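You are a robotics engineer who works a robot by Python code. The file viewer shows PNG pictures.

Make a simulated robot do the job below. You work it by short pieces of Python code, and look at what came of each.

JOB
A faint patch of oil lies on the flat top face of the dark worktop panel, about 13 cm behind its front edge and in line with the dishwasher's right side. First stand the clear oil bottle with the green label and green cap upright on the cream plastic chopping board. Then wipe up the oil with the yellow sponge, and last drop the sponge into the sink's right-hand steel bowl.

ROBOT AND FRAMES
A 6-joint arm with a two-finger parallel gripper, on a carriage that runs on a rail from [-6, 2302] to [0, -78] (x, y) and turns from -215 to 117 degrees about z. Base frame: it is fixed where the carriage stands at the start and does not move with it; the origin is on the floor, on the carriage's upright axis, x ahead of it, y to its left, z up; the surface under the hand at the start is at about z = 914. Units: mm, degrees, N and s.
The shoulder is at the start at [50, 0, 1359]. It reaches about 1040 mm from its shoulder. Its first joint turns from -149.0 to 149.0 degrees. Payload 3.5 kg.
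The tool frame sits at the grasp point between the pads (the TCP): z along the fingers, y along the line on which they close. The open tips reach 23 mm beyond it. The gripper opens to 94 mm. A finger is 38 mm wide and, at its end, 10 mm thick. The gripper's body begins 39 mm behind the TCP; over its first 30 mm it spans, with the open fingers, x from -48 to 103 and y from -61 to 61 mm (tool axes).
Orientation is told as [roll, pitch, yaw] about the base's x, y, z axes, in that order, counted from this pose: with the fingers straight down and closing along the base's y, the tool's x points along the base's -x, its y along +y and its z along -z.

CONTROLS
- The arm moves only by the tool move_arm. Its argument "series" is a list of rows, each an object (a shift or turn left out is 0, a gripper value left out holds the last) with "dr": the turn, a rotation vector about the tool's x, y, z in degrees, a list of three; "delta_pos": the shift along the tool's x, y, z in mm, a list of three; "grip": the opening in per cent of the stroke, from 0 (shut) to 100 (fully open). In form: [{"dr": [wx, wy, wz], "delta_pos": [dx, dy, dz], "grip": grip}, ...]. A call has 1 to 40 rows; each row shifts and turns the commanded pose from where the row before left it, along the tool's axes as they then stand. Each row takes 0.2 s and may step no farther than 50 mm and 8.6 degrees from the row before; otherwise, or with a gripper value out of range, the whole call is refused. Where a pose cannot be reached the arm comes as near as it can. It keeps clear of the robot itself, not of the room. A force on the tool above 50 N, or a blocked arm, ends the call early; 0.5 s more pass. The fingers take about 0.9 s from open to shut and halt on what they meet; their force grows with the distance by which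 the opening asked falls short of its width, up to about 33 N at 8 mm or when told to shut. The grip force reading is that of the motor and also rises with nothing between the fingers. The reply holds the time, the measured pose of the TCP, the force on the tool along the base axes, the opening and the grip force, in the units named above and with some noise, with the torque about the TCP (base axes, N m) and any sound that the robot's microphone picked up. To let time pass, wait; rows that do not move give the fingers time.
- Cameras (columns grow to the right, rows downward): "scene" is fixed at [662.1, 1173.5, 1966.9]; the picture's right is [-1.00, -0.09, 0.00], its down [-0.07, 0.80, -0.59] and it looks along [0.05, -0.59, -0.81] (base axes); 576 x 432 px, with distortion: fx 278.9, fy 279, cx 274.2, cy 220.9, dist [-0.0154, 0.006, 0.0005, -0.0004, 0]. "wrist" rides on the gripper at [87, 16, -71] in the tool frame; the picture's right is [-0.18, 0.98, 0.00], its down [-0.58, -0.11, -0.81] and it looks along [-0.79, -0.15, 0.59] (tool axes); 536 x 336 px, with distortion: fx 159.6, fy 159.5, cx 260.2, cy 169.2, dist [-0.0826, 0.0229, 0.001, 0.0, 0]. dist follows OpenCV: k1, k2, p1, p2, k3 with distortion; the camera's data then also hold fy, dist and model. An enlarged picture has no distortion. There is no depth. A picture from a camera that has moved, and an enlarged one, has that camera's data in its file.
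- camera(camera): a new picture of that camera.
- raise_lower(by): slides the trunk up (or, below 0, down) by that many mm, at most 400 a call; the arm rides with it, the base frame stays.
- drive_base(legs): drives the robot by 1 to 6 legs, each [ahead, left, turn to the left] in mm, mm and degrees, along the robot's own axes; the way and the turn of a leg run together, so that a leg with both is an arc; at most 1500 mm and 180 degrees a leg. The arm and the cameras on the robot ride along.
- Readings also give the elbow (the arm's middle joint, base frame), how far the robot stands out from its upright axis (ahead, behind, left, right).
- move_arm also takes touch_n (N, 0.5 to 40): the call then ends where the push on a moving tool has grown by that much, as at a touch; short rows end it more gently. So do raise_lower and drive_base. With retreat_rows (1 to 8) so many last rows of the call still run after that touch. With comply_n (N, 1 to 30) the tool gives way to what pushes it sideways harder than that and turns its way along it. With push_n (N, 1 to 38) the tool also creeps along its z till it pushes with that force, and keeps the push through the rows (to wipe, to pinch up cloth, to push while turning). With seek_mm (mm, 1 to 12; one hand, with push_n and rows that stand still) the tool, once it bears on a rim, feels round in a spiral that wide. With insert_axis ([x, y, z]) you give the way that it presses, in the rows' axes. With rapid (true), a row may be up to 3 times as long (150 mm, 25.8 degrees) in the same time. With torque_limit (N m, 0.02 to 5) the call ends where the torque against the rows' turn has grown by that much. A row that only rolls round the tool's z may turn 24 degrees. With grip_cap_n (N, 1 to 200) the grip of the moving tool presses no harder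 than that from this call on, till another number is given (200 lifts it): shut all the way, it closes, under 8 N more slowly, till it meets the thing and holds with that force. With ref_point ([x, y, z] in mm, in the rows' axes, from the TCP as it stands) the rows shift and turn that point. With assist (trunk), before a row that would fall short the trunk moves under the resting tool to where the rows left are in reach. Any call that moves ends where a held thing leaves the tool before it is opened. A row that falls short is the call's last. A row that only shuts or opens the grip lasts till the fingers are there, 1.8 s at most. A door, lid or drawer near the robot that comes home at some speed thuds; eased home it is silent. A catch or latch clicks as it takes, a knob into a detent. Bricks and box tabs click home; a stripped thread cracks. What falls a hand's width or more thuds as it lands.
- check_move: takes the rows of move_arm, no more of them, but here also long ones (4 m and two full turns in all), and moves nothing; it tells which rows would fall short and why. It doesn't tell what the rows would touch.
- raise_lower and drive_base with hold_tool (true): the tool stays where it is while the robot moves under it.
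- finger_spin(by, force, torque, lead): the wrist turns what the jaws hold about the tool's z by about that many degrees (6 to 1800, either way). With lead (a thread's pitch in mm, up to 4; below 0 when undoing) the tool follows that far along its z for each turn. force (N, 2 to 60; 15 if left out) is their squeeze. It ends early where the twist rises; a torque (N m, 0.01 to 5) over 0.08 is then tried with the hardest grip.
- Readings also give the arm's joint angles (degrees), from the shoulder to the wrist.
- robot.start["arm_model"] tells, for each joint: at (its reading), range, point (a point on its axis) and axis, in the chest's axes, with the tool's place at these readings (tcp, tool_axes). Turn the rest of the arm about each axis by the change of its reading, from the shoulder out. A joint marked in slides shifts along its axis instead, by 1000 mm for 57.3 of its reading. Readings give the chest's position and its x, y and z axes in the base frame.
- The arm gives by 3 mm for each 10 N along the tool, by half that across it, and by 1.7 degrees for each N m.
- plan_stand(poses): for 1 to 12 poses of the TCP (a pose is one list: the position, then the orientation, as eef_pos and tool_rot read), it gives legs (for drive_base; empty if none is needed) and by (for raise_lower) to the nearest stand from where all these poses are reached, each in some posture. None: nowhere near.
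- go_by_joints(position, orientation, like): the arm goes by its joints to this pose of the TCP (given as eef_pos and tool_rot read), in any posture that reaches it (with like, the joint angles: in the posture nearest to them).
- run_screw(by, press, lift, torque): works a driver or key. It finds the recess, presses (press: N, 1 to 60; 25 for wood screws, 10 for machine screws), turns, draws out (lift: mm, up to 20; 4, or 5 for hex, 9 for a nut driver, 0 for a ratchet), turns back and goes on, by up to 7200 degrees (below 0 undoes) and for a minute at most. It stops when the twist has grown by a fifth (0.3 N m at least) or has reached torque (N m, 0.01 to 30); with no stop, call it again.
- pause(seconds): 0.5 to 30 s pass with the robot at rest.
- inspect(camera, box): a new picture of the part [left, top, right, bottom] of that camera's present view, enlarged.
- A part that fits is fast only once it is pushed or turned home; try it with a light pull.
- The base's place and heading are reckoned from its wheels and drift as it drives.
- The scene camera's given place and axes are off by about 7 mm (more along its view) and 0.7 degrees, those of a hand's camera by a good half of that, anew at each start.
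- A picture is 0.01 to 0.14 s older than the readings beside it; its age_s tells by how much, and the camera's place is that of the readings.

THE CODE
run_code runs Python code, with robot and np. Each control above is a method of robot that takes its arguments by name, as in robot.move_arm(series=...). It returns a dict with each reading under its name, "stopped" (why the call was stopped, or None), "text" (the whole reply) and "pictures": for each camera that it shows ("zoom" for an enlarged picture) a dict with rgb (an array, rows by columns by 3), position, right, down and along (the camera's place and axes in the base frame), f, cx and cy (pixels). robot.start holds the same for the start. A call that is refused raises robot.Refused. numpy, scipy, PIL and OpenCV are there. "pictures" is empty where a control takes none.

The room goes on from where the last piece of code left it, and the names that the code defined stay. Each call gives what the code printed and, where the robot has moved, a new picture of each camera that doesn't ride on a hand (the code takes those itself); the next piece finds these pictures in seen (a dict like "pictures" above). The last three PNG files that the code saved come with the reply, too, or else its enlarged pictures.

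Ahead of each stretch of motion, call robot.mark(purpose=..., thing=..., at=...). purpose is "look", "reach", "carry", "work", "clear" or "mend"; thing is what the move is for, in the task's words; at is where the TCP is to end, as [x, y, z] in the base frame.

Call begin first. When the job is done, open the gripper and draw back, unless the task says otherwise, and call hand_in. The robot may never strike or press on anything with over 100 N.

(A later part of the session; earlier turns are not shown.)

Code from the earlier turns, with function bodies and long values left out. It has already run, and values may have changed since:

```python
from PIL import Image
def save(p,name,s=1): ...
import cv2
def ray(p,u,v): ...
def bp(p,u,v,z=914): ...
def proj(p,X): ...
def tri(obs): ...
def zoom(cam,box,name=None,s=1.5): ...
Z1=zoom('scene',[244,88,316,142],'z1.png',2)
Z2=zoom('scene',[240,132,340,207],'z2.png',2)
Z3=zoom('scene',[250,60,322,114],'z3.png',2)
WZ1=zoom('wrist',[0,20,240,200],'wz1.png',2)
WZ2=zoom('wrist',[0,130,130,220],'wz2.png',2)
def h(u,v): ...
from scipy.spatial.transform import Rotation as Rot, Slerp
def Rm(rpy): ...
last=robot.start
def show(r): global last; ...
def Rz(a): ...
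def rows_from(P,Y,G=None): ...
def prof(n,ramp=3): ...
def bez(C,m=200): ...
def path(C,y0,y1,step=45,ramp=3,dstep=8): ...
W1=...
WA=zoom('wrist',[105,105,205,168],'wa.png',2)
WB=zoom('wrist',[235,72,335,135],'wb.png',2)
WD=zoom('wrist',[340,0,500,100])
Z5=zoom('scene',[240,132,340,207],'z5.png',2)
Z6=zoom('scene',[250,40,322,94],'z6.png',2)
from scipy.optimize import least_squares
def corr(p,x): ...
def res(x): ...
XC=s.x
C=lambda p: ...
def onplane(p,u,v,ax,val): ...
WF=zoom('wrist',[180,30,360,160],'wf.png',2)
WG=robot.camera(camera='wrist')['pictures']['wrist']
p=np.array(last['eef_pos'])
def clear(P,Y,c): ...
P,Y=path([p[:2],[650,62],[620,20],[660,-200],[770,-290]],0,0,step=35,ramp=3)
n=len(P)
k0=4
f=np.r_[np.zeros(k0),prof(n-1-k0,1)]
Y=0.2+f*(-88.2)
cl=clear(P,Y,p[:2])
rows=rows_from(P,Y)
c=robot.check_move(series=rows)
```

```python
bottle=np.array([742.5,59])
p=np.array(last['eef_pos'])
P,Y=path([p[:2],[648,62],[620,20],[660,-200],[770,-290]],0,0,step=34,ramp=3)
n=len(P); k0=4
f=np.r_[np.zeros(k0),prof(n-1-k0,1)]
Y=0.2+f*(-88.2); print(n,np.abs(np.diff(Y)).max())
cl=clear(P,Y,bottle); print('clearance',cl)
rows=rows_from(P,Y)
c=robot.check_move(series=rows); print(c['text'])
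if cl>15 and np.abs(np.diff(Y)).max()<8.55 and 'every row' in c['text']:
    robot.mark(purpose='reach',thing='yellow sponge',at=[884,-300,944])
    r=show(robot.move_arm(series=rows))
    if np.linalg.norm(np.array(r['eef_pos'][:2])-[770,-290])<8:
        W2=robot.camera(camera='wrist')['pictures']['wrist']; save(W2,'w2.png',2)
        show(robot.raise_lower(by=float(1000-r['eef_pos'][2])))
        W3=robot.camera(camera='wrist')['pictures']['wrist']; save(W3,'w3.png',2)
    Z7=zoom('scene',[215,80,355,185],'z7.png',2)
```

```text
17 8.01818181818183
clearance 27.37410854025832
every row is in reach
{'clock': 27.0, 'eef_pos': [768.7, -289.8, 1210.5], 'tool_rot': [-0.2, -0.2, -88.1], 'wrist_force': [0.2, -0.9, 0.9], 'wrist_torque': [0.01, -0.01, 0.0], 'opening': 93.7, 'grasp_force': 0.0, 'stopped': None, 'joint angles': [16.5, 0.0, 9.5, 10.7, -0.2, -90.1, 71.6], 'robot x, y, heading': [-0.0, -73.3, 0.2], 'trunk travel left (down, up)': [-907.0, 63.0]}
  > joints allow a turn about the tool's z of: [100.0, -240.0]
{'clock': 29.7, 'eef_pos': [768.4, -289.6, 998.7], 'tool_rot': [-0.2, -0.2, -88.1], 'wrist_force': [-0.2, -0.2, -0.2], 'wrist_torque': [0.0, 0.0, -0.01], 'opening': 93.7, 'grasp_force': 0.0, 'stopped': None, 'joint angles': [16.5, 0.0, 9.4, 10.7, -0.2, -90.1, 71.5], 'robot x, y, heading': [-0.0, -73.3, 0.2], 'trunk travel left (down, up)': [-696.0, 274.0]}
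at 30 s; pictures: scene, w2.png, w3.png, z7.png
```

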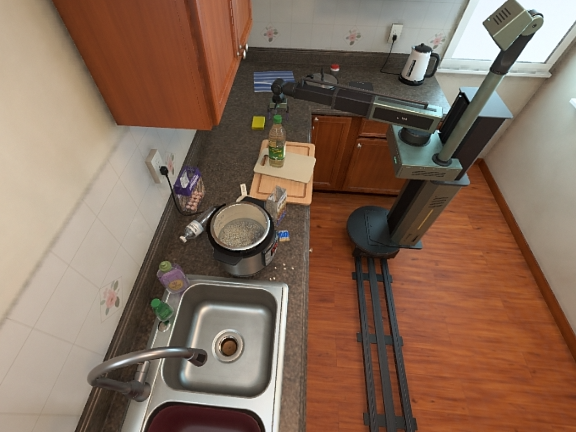

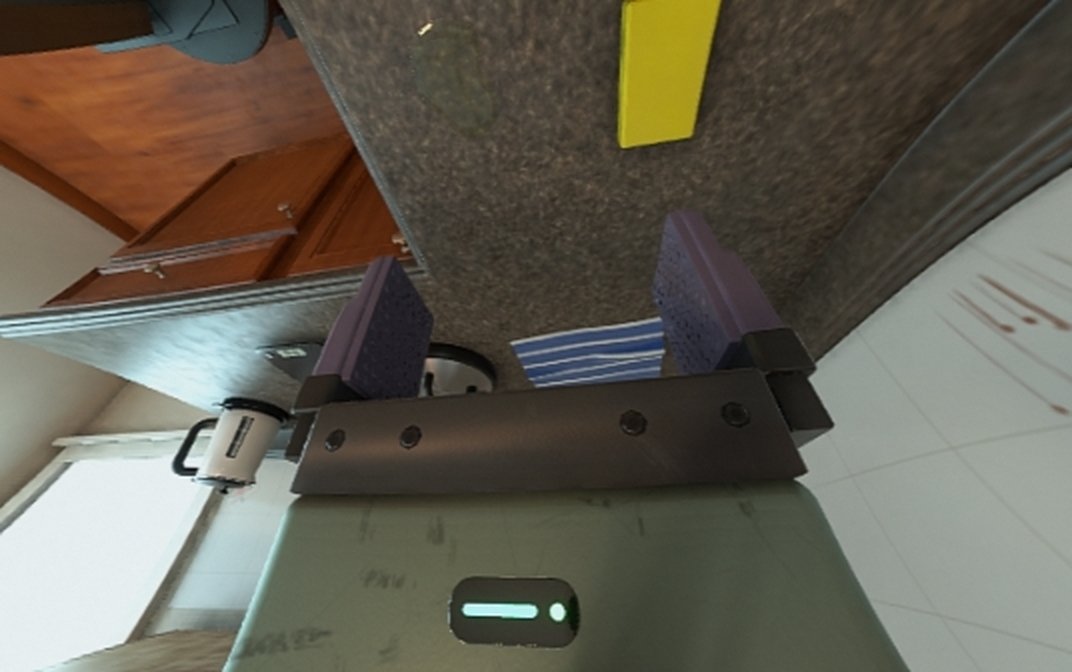

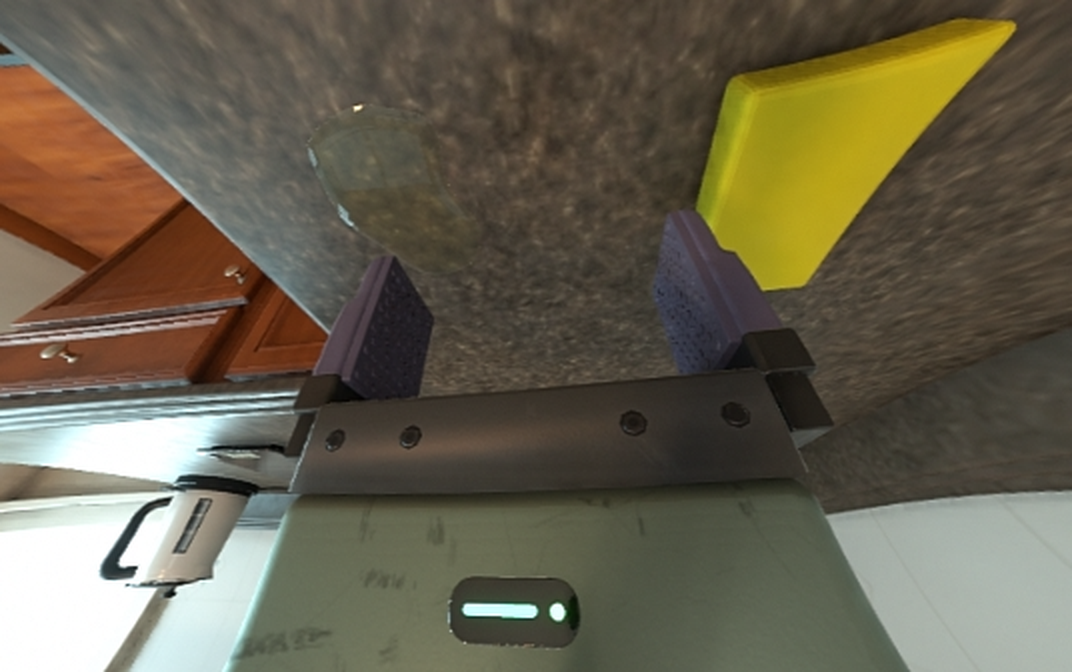

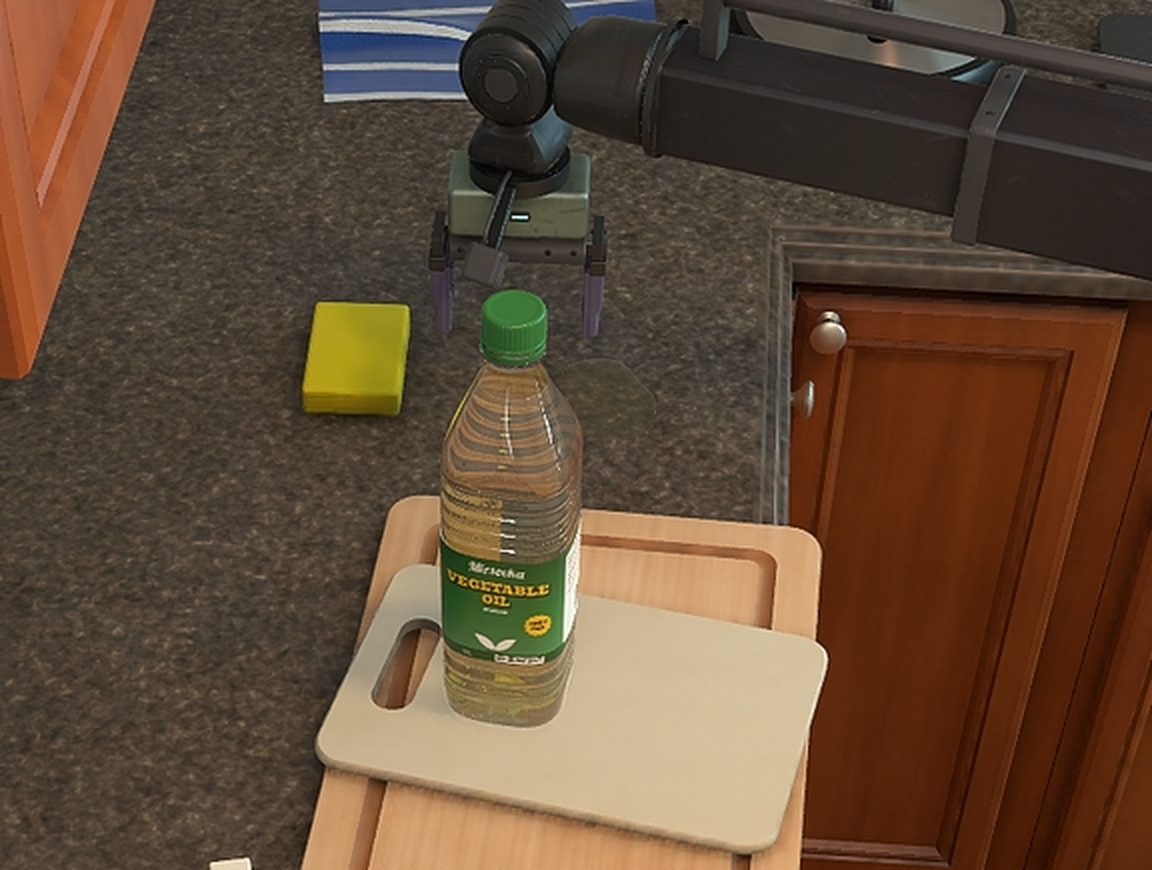

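```python
WP=zoom('wrist',[120,35,290,150],'wp.png',2)
WS=zoom('wrist',[330,0,536,160],'ws.png',2)
print('patch',np.array([bp(W3,*h(*q))[:2] for q in [(357,104),(320,122),(308,150),(325,190),(350,225),(420,268),(455,272),(478,245),(468,205),(448,185),(430,122),(395,108)]]))
for z in (932,936,940): print(z,[bp(W3,*h(*q),z) for q in [(752,90),(1016,25),(806,286)]],[bp(W2,*h(*q),z) for q in [(622,148),(694,137)]])
print(bp(W3,*h(730,76)),bp(W3,*h(960,17)))
REF2=[zoom('scene',[256,102,320,150]) for i in range(4)]
```

```text
patch [[ 708.4 -235.6]
 [ 688.5 -238.9]
 [ 675.4 -248.5]
 [ 671.1 -268. ]
 [ 672.4 -289.6]
 [ 699.3 -326.7]
 [ 720.3 -333.6]
 [ 740.3 -315.3]
 [ 741.7 -289.3]
 [ 734.8 -276.9]
 [ 736.3 -247.7]
 [ 723.6 -239.9]]
932 [array([ 860.9, -248.4,  932. ]), array([ 931.5, -246.8,  932. ]), array([ 937.9, -358.9,  932. ])] [array([ 863.5, -359.1,  932. ]), array([ 936.3, -357. ,  932. ])]
936 [array([ 858.6, -247.1,  936. ]), array([ 927.1, -245.5,  936. ]), array([ 933.3, -354.3,  936. ])] [array([ 862.6, -357.4,  936. ]), array([ 934.5, -355.2,  936. ])]
940 [array([ 856.3, -245.7,  940. ]), array([ 922.8, -244.2,  940. ]), array([ 928.8, -349.7,  940. ])] [array([ 861.6, -355.6,  940. ]), array([ 932.8, -353.5,  940. ])]
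[ 860.3 -248.5  914. ] [ 931.5 -245.8  914. ]
at 30 s; pictures: wp.png, ws.png
```

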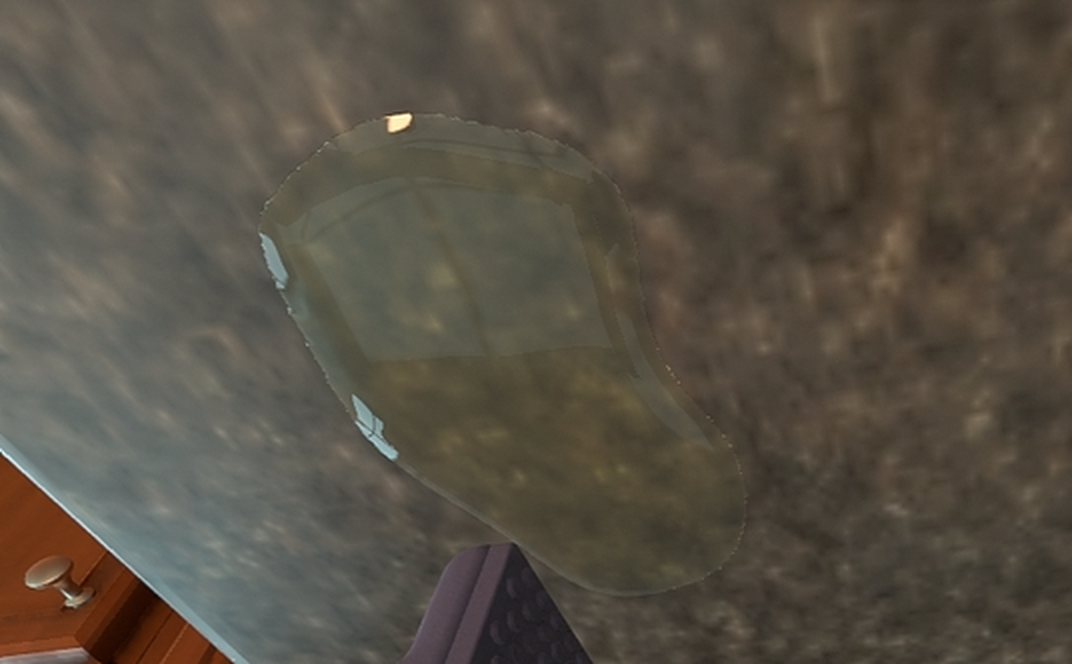

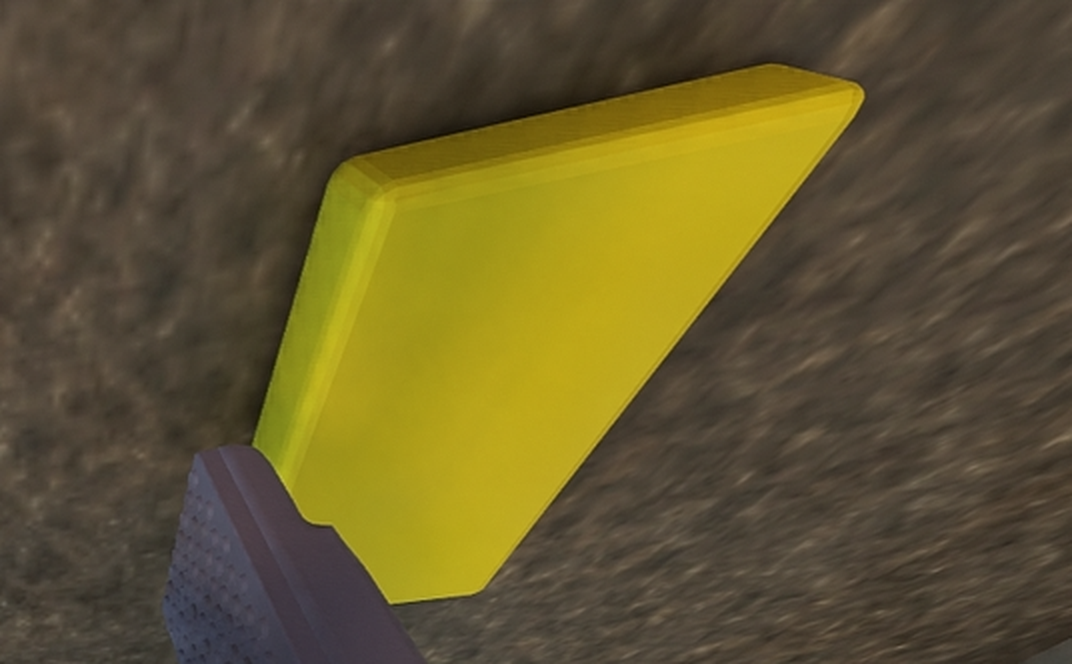

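```python
def wcorr(p,x):
    B=np.c_[p['right'],p['down'],p['along']]
    q=dict(p); q['position']=np.array(p['position'])+B@x[:3]
    B2=B@Rot.from_rotvec(np.radians(x[3:])).as_matrix()
    q['right'],q['down'],q['along']=B2.T
    return q
pts={
'nfb':[('s',Z1,(312,675)),('w',WZ2,(724,270)),('w',WB,(725,166)),('w',WS,(340,160))],
'nbb':[('s',Z1,(127,670)),('w',WZ2,(857,343)),('w',WS,(776,63))],
'nft':[('s',Z1,(313,632)),('w',WZ2,(708,300)),('w',WB,(737,209)),('w',WS,(385,195))],
'nbt':[('s',Z1,(123,627)),('w',WZ2,(840,368)),('w',WB,(736,436)),('w',WS,(866,91))],
'fbt':[('s',Z1,(152,455)),('w',WZ2,(691,391)),('w',WB,(361,508)),('w',WS,(483,594)),('w',W2,(694,137)),('w',WF,(792,386))],
'fft':[('s',Z1,(331,461)),('w',WZ2,(547,325)),('w',WB,(314,295)),('w',W2,(622,148)),('w',WF,(803,255))],
'cloth':[('s',Z1,(166,65)),('w',WZ2,(387,439)),('w',WF,(299,499))],
'cloth2':[('s',Z1,(831,52)),('w',W1,(199,103)),('w',WG,(255,50)),('w',W2,(511,342))],
'gr':[('s',Z5,(331,148)),('w',WD,(259,387)),('w',WZ2,(858,196))],
'slot':[('s',Z5,(281,329)),('w',WD,(718,338)),('w',WZ1,(637,501))],
'gr2':[('s',Z5,(216,692)),('w',WZ1,(876,466))],
'gr3':[('s',Z5,(722,744)),('w',WZ1,(714,166))],
'cap':[('s',Z3,(563,76)),('w',WA,(500,422)),('w',WF,(504,382))],
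}
names=list(pts); X0=np.array([tri([((C(p) if k=='s' else p),*h(*uv)) for k,p,uv in pts[n]])[0] for n in names])
fixed=[(Z6,(625.5,549.5),[714.1,-339.7+57,1266.3-23]),(Z2,(741.5,797),[608.3,442.3+57,1187.5-23]),(Z7,(517,335),[768.5-0.6,-289.7+19,999-23])]
def res2(v):
    xs,xw,X=v[:6],v[6:12],v[12:].reshape(-1,3); out=[]
    def e(p,uv,Xp,sg):
        return (proj(p,Xp)-h(*uv))/p['f']*((Xp-p['position'])@p['along'])/sg
    for n,Xp in zip(names,X):
        for k,p,uv in pts[n]:
            q=corr(p,xs) if k=='s' else wcorr(p,xw)
            out.append(e(q,uv,Xp,3 if (p is WZ2 or p is WZ1) else 1.5))
    for p,uv,Xp in fixed: out.append(e(corr(p,xs),uv,np.array(Xp),1.5))
    out+= [xs[:3]/8,xs[3:]/0.7,xw[:3]/4,xw[3:]/0.4,[(X[0,2]-915)/1.5,(X[1,2]-915)/1.5,(X[6,2]-916)/2,(X[7,2]-916)/2]]
    return np.concatenate(out)
s=least_squares(res2,np.r_[XC,np.zeros(6),X0.ravel()]); XS,XW=s.x[:6],s.x[6:12]
print(np.round(XS,2).tolist(),np.round(XW,2).tolist(),np.sqrt(np.mean(s.fun**2)),np.abs(s.fun).max())
XP=dict(zip(names,s.x[12:].reshape(-1,3)))
for n in names: print(n,XP[n])
print('sponge',np.mean([XP[k] for k in ('nft','nbt','fbt','fft')],0))
C=lambda p:corr(p,XS); CW=lambda p:wcorr(p,XW)
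PATCH=np.array([bp(CW(WP),*h(*q))[:2] for q in [(405,113),(325,147),(262,215),(290,310),(345,410),(400,465),(520,547),(580,585),(640,595),(715,570),(745,505),(715,420),(670,375),(640,290),(622,195),(535,133)]]); print(PATCH,PATCH.min(0),PATCH.max(0))
print('edge',bp(C(Z1),*h(1030,400)),bp(C(Z1),*h(1018,750)),bp(C(Z1),*h(1072,700)))
print('wood',bp(C(Z5),*h(300,92),932),bp(C(Z5),*h(820,136),932))
ZS=zoom('scene',[80,250,322,432],'zs.png',2)
```

```text
[-0.35, 1.01, -8.2, 0.16, 0.18, 0.02] [-4.07, 0.7, 4.93, -0.35, -0.1, -0.04] 0.3981501851565041 1.2334013801133579
nfb [ 853.5 -252.3  915.6]
nbb [ 923.3 -250.   915.2]
nft [ 853.9 -252.3  934.8]
nbt [ 923.2 -250.3  933.5]
fbt [ 928.3 -360.4  934. ]
fft [ 857.9 -363.8  932.9]
cloth [ 965.2 -676.7  915.3]
cloth2 [ 676.4 -715.9  915. ]
gr [803.9 -98.8 931.9]
slot [813.2  43.1 940.4]
gr2 [818.  262.3 931.5]
gr3 [601.2 270.  929.6]
cap [ 746.8 -500.7 1189.1]
sponge [ 890.8 -306.7  933.8]
[[ 705.4 -240.3]
 [ 690.7 -242.4]
 [ 674.4 -249.4]
 [ 668.5 -263.8]
 [ 666.  -282.7]
 [ 669.4 -295.7]
 [ 684.  -319.6]
 [ 692.9 -332.5]
 [ 705.9 -337.7]
 [ 726.2 -332.9]
 [ 737.8 -316.2]
 [ 737.  -295.7]
 [ 731.3 -285.5]
 [ 731.1 -269.9]
 [ 733.4 -255.5]
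 [ 723.5 -245.6]] [ 666.  -337.7] [ 737.8 -240.3]
edge [ 584.6 -461.1  914. ] [ 584.9 -234.3  914. ] [ 565.1 -266.5  914. ]
wood [ 825.3 -140.4  932. ] [ 564.8 -130.6  932. ]
at 30 s; pictures: zs.png
```

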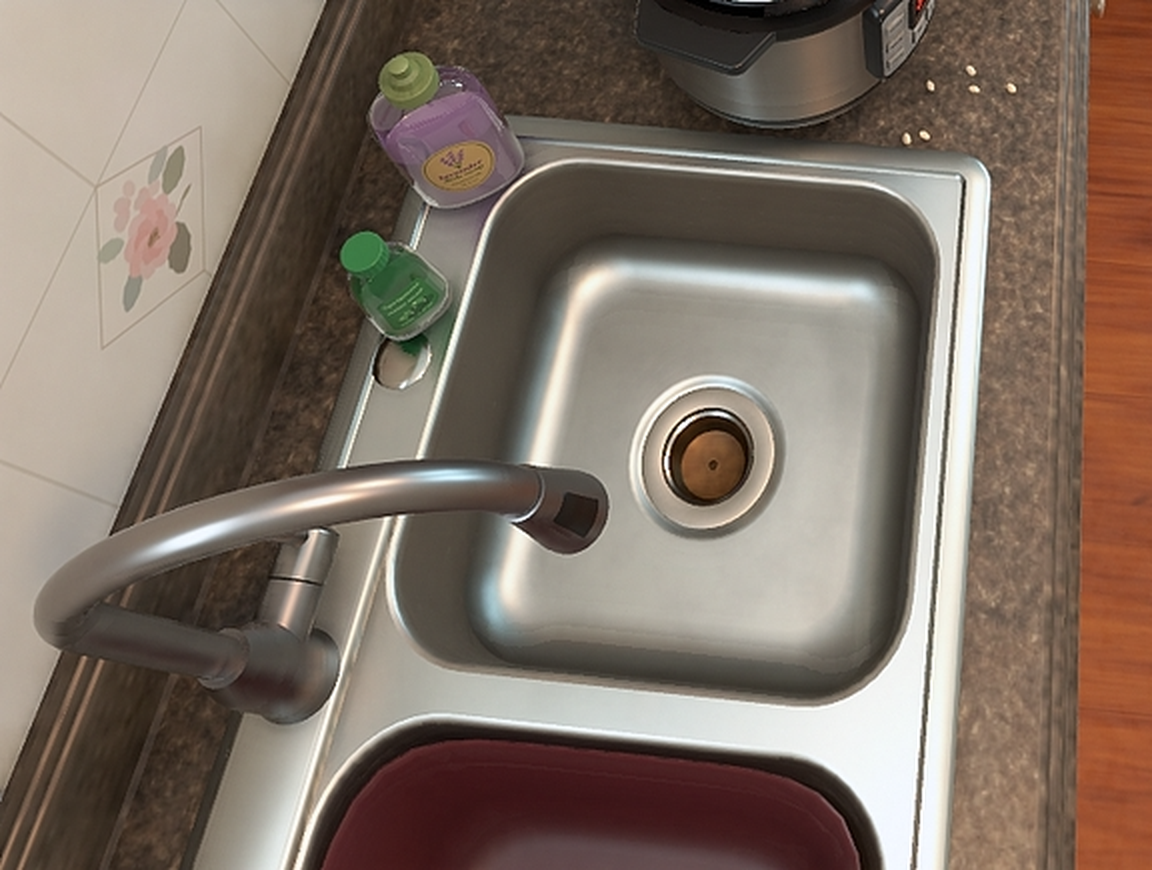

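```python
robot.mark(purpose='reach',thing='yellow sponge',at=[891,-307,945])
p=np.array(last['eef_pos'])
P,Y=path([p[:2],[891,-307]],-88.1,-87.7)
rows=rows_from(P,Y)
c=robot.check_move(series=rows); print(c['text'])
if 'every row' in c['text']:
    r=show(robot.move_arm(series=rows))
    W4=robot.camera(camera='wrist')['pictures']['wrist']
    p=np.array(r['eef_pos'])
    im=cv2.resize(W4['rgb'],None,fx=2,fy=2,interpolation=cv2.INTER_CUBIC)
    for z in (p[2]-23,936):
        for sx in (-47,47):
            a,b=[proj(CW(W4),np.r_[p[:2]+(Rz(2.3)@[sx,sy,0])[:2],z])*2 for sy in (-19,19)]
            cv2.line(im,tuple(int(v) for v in a),tuple(int(v) for v in b),(255,0,0),2)
    Image.fromarray(im).save('w4.png')
    Z8=zoom('scene',[225,85,305,145],'z8.png',2)
```

```text
every row is in reach
{'clock': 31.0, 'eef_pos': [890.6, -307.4, 1001.1], 'tool_rot': [-0.1, -0.1, -87.6], 'wrist_force': [-0.1, 0.0, -0.6], 'wrist_torque': [-0.01, 0.02, 0.03], 'opening': 93.7, 'grasp_force': 0.0, 'stopped': None, 'joint angles': [15.4, 0.0, 13.4, 13.6, -0.1, -89.9, 72.2], 'robot x, y, heading': [-0.0, -73.3, 0.2], 'trunk travel left (down, up)': [-696.0, 274.0]}
  > joints allow a turn about the tool's z of: [100.0, -240.0]
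at 31 s; pictures: scene, w4.png, z8.png
```

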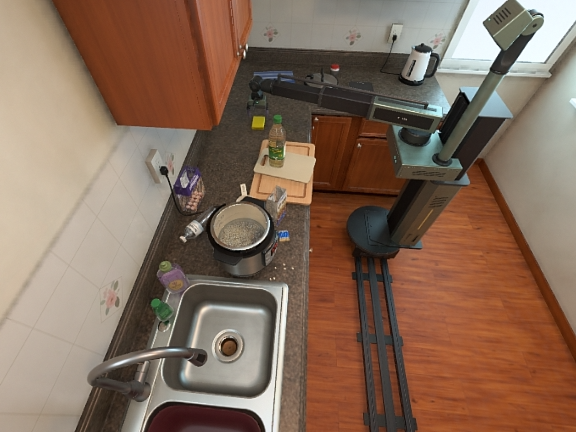

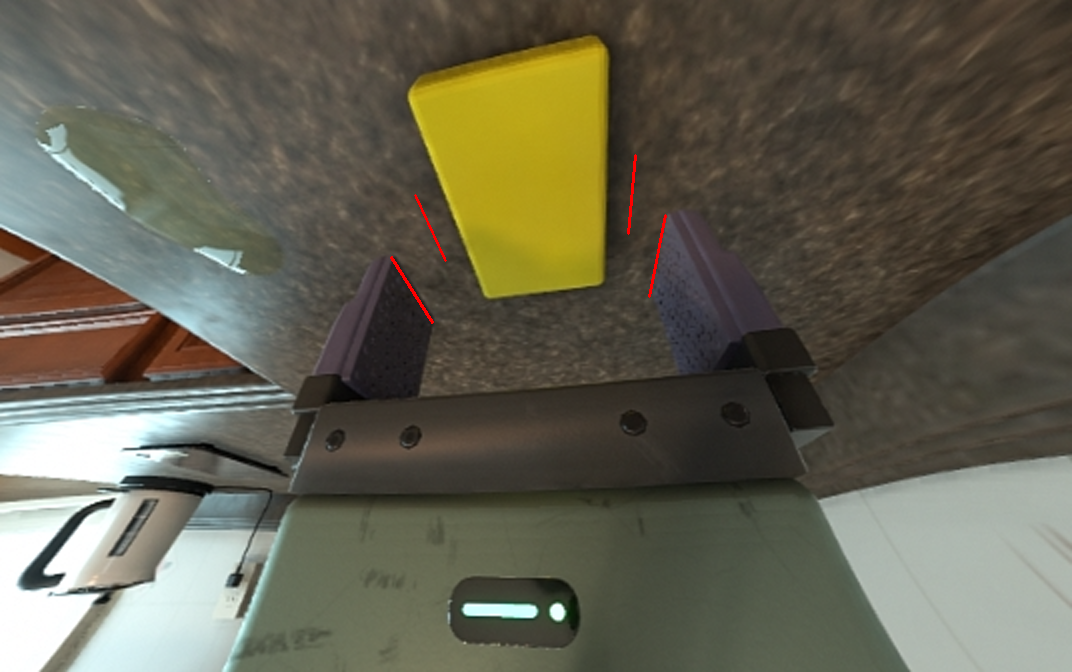

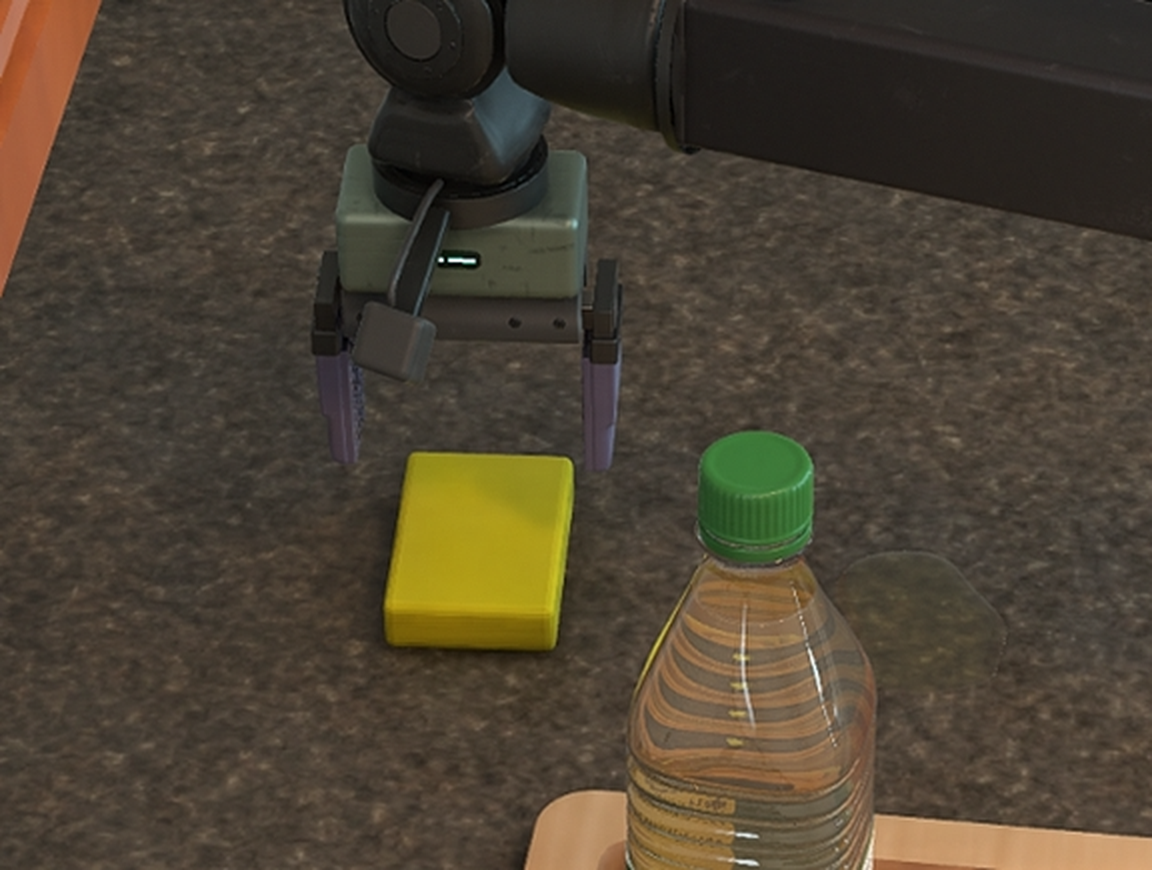

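```python
r=show(robot.raise_lower(by=-55.5))
if r['stopped'] is None and abs(r['wrist_force'][2])<3:
    r=show(robot.move_arm(series=[{'grip':0}],grip_cap_n=22))
W5=robot.camera(camera='wrist')['pictures']['wrist']; save(W5,'w5.png',2)
Z8=zoom('scene',[225,85,305,145],'z8.png',2)
```

```text
{'clock': 32.2, 'eef_pos': [891.4, -306.3, 944.0], 'tool_rot': [0.0, -0.1, -87.6], 'wrist_force': [0.9, -0.8, -0.2], 'wrist_torque': [0.02, 0.03, 0.02], 'opening': 93.7, 'grasp_force': 0.1, 'stopped': None, 'joint angles': [15.4, 0.0, 13.4, 13.6, -0.1, -89.9, 72.2], 'robot x, y, heading': [-0.0, -73.3, 0.2], 'trunk travel left (down, up)': [-641.0, 329.0]}
{'clock': 35.3, 'eef_pos': [891.1, -307.3, 943.4], 'tool_rot': [0.3, -0.2, -87.6], 'wrist_force': [-0.9, -0.6, 3.3], 'wrist_torque': [-0.02, 0.0, -0.04], 'opening': 32.6, 'grasp_force': 13.2, 'stopped': None, 'joint angles': [15.3, 0.0, 13.4, 13.6, -0.1, -89.7, 72.2], 'robot x, y, heading': [-0.0, -73.3, 0.2], 'trunk travel left (down, up)': [-641.0, 329.0]}
  > mean force: [0.1, 0.02, 1.22]
  > joints allow a turn about the tool's z of: [100.0, -240.0]
at 35 s; pictures: scene, w5.png, z8.png
```

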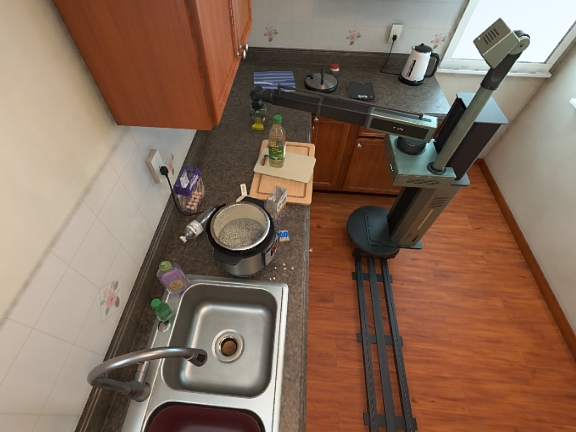

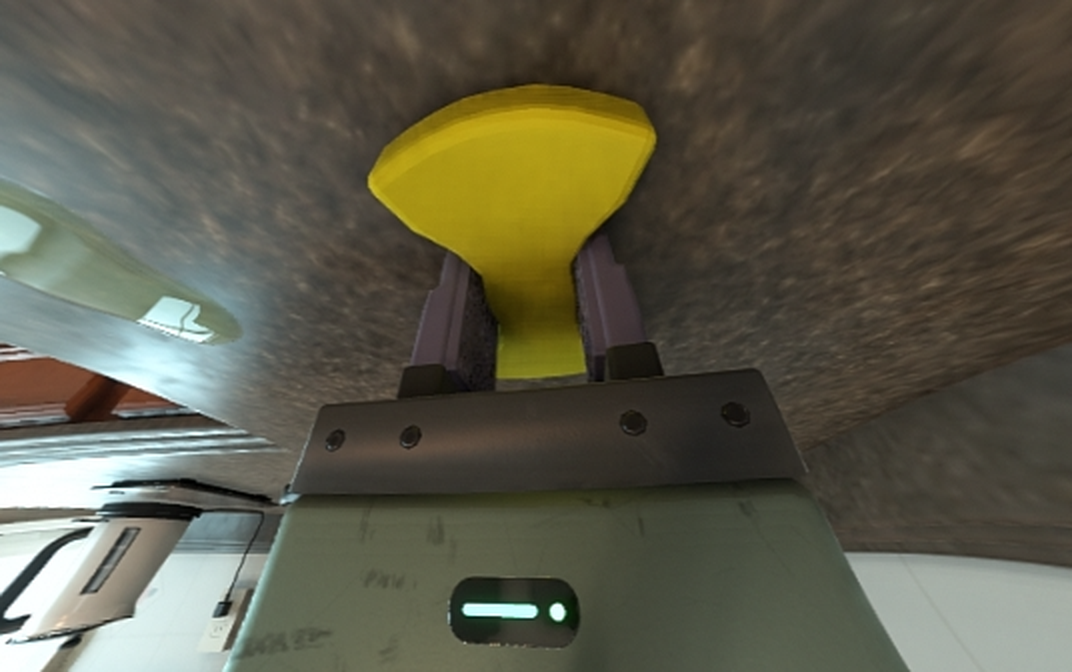

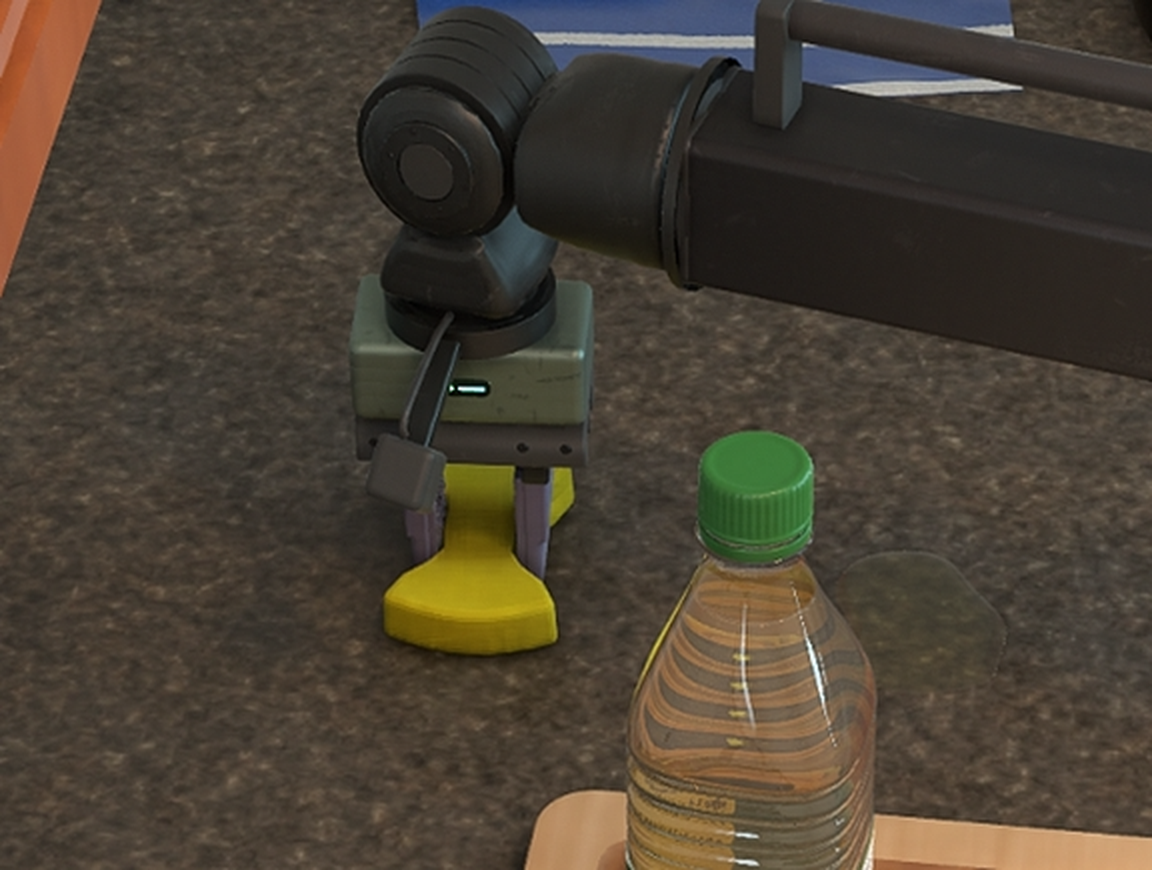

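```python
robot.mark(purpose='carry',thing='yellow sponge',at=[780,-289,942])
r=show(robot.move_arm(series=[{'grip':41}]))
r=show(robot.raise_lower(by=18))
p=np.array(last['eef_pos'])
P,Y=path([p[:2],[780,-289]],-87.6,-87.6)
rows=rows_from(P,Y)
c=robot.check_move(series=rows); print(c['text'])
if 'every row' in c['text']:
    r=show(robot.move_arm(series=rows))
    W5=robot.camera(camera='wrist')['pictures']['wrist']; save(W5,'w5.png',2)
    if r['grasp_force']>4:
        r=show(robot.raise_lower(by=-21.5))
W6=robot.camera(camera='wrist')['pictures']['wrist']; save(W6,'w6.png',2)
Z8=zoom('scene',[235,85,315,145],'z8.png',2)
```

```text
{'clock': 36.1, 'eef_pos': [891.0, -305.1, 943.6], 'tool_rot': [0.3, -0.2, -87.6], 'wrist_force': [-0.2, 0.7, 1.3], 'wrist_torque': [-0.02, 0.03, 0.0], 'opening': 41.2, 'grasp_force': 8.7, 'stopped': None, 'joint angles': [15.3, 0.0, 13.4, 13.6, -0.2, -89.7, 72.3], 'robot x, y, heading': [-0.0, -73.3, 0.2], 'trunk travel left (down, up)': [-641.0, 329.0]}
  > mean force: [0.18, 0.08, 2.64]
  > joints allow a turn about the tool's z of: [100.0, -240.0]
{'clock': 36.9, 'eef_pos': [890.4, -306.7, 961.6], 'tool_rot': [0.3, -0.2, -87.6], 'wrist_force': [0.0, 0.0, 0.1], 'wrist_torque': [-0.01, 0.01, -0.01], 'opening': 40.7, 'grasp_force': 8.0, 'stopped': None, 'joint angles': [15.3, 0.0, 13.4, 13.6, -0.1, -89.7, 72.2], 'robot x, y, heading': [-0.0, -73.3, 0.2], 'trunk travel left (down, up)': [-659.0, 311.0]}
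every row is in reach
{'clock': 38.9, 'eef_pos': [780.7, -288.0, 961.3], 'tool_rot': [0.3, -0.2, -87.6], 'wrist_force': [-0.1, 0.7, 1.2], 'wrist_torque': [-0.02, -0.05, 0.01], 'opening': 40.1, 'grasp_force': 5.3, 'stopped': None, 'joint angles': [16.3, 0.0, 10.2, 10.4, -0.2, -89.7, 71.3], 'robot x, y, heading': [-0.0, -73.3, 0.2], 'trunk travel left (down, up)': [-659.0, 311.0]}
  > joints allow a turn about the tool's z of: [100.0, -240.0]
{'clock': 39.8, 'eef_pos': [779.9, -287.5, 940.8], 'tool_rot': [-0.1, -0.3, -87.6], 'wrist_force': [-0.6, -0.7, 11.1], 'wrist_torque': [0.06, 0.01, -0.01], 'opening': 41.8, 'grasp_force': 11.0, 'stopped': None, 'joint angles': [16.2, 0.0, 10.2, 10.4, -0.2, -90.0, 71.3], 'robot x, y, heading': [-0.0, -73.3, 0.2], 'trunk travel left (down, up)': [-637.0, 333.0]}
at 40 s; pictures: scene, w5.png, w6.png, z8.png
```

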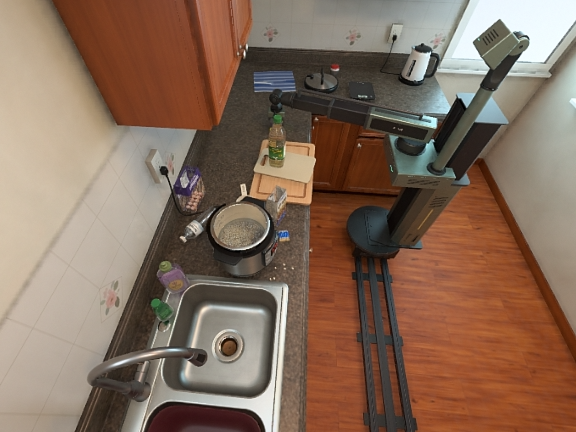

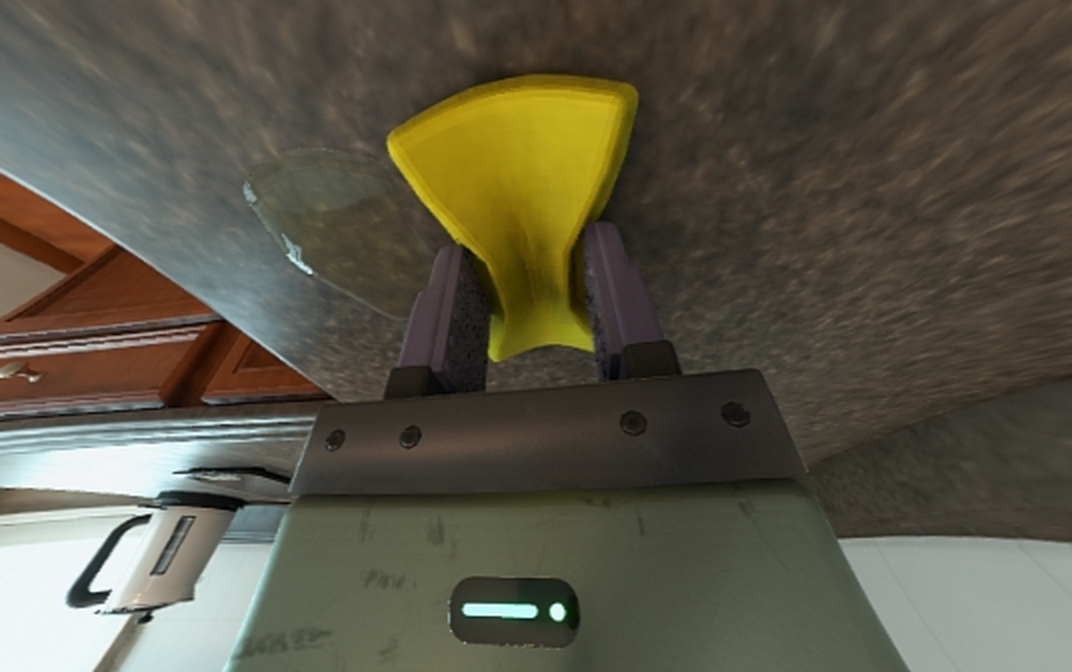

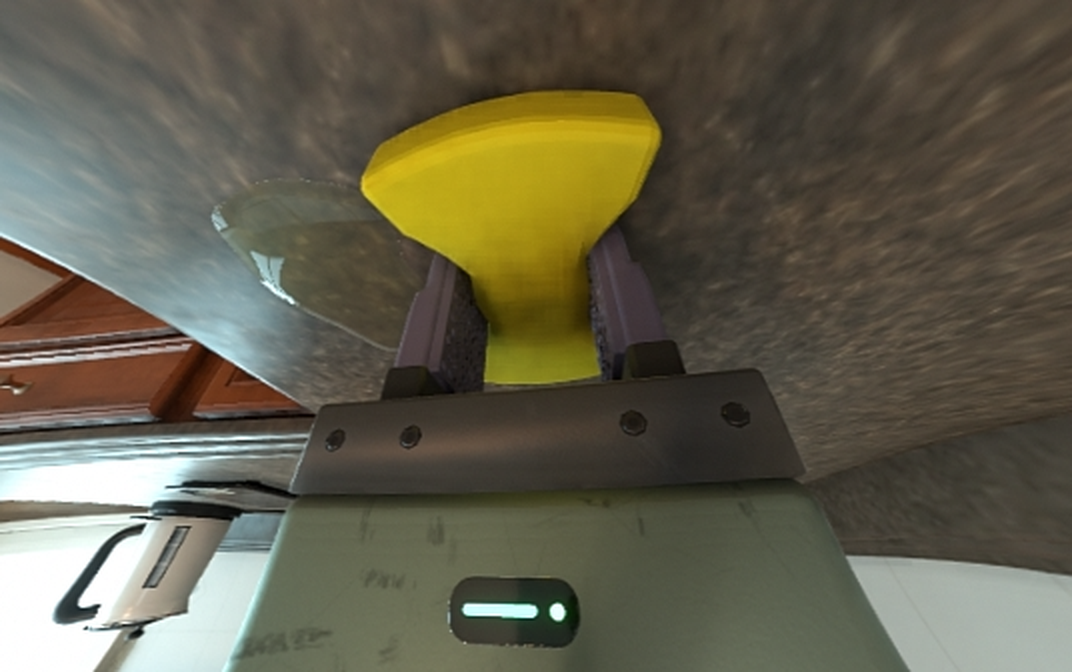

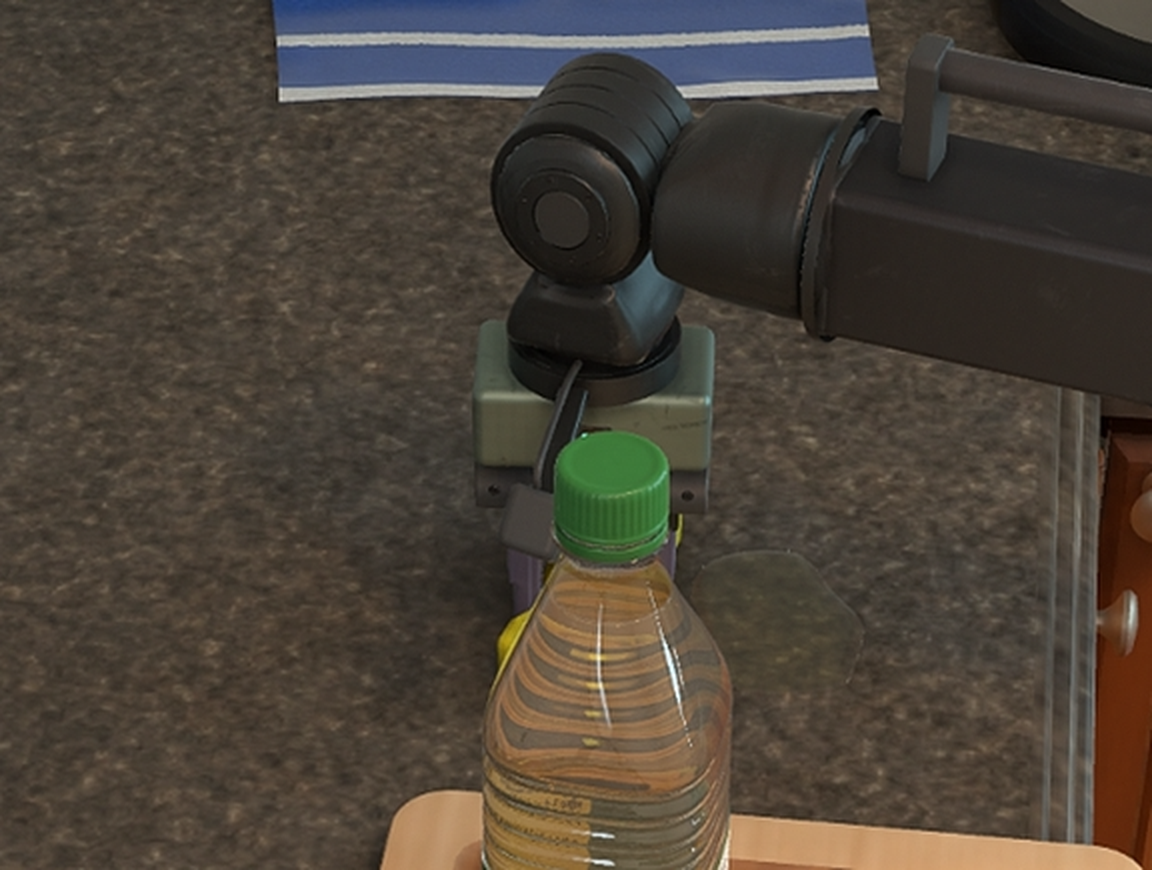

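```python
robot.mark(purpose='work',thing='patch of oil',at=[640,-289,941])
p=np.array(last['eef_pos'])
P,Y=path([p[:2],[640,-289]],-87.6,-87.6,step=12,ramp=2)
rows=rows_from(P,Y)
c=robot.check_move(series=rows); print(c['text'])
if 'every row' in c['text']:
    r=show(robot.move_arm(series=rows))
W6=robot.camera(camera='wrist')['pictures']['wrist']; save(W6,'w6.png',2)
Z8=zoom('scene',[250,95,320,148],'z8.png',2)
```

```text
every row is in reach
{'clock': 43.0, 'eef_pos': [639.8, -289.2, 941.3], 'tool_rot': [0.0, -0.4, -87.6], 'wrist_force': [0.9, 0.0, 2.3], 'wrist_torque': [-0.01, -0.02, 0.0], 'opening': 40.7, 'grasp_force': 7.4, 'stopped': None, 'joint angles': [19.9, 0.0, 6.4, 6.6, -0.2, -89.9, 67.7], 'robot x, y, heading': [-0.0, -73.3, 0.2], 'trunk travel left (down, up)': [-637.0, 333.0]}
  > joints allow a turn about the tool's z of: [100.0, -240.0]
at 43 s; pictures: scene, w6.png, z8.png
```

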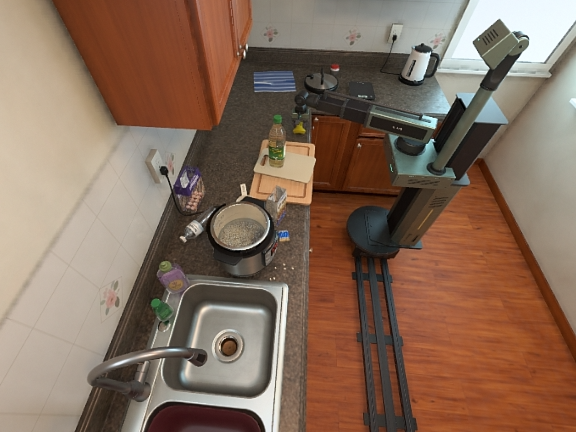

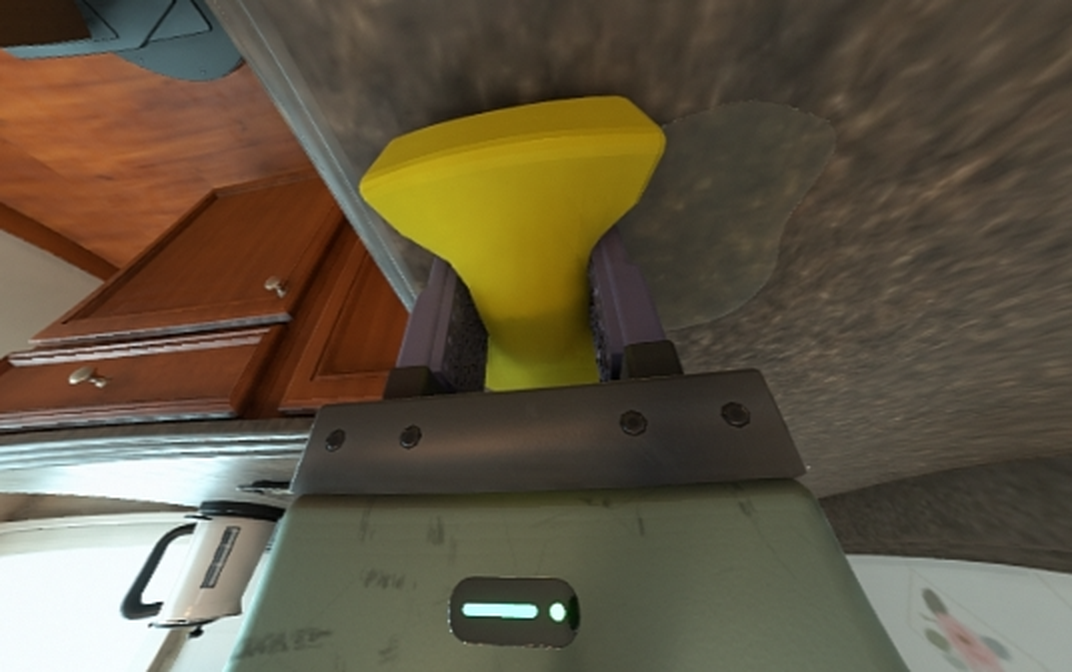

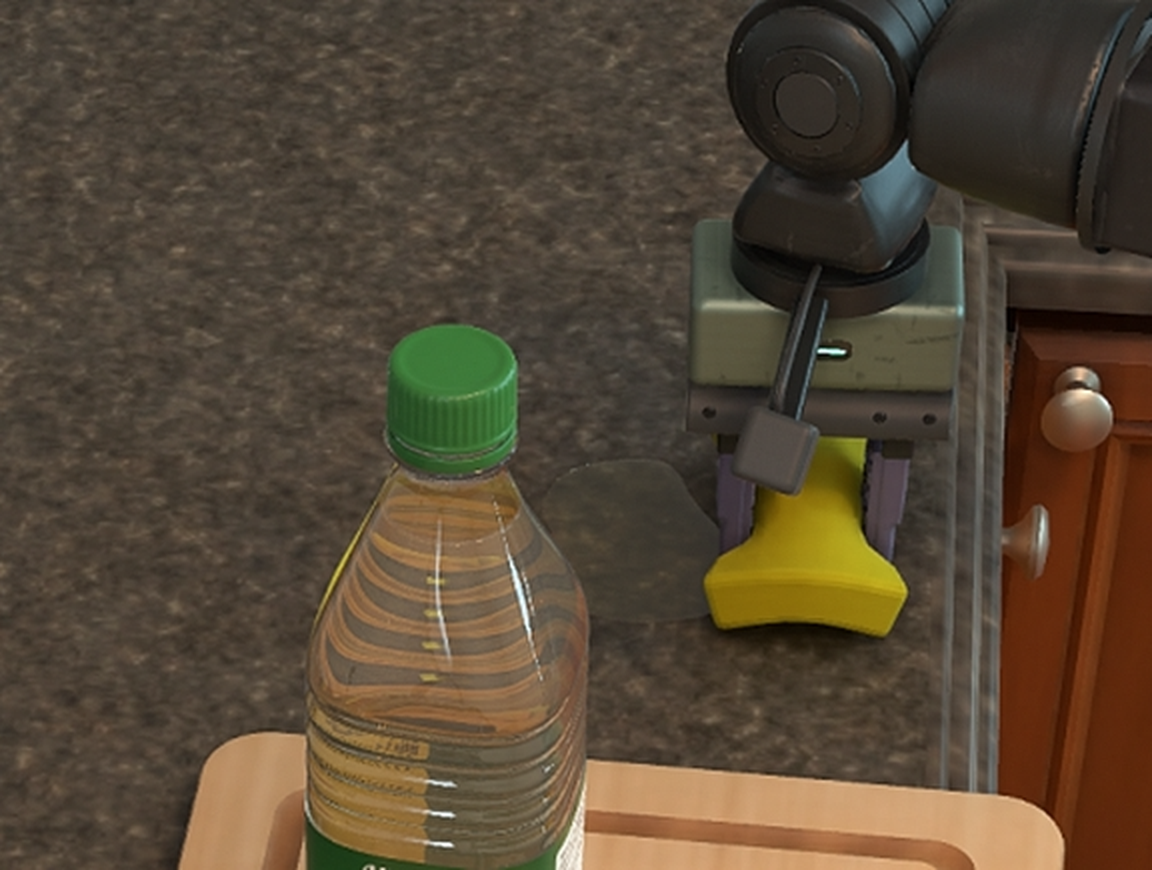

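```python
r=show(robot.move_arm(series=[{'grip':57}]))
W6=robot.camera(camera='wrist')['pictures']['wrist']; save(W6,'w6.png',2)
Z8=zoom('scene',[250,95,320,148],'z8.png',2)
```

```text
{'clock': 43.8, 'eef_pos': [639.7, -289.2, 941.4], 'tool_rot': [0.0, -0.4, -87.6], 'wrist_force': [0.3, 0.2, 2.0], 'wrist_torque': [0.0, 0.01, 0.02], 'opening': 55.1, 'grasp_force': 3.6, 'stopped': None, 'joint angles': [19.9, 0.0, 6.4, 6.6, -0.3, -89.9, 67.7], 'robot x, y, heading': [-0.0, -73.3, 0.2], 'trunk travel left (down, up)': [-637.0, 333.0]}
  > mean force: [0.42, 0.05, 1.94]
  > joints allow a turn about the tool's z of: [100.0, -240.0]
at 44 s; pictures: scene, w6.png, z8.png
```

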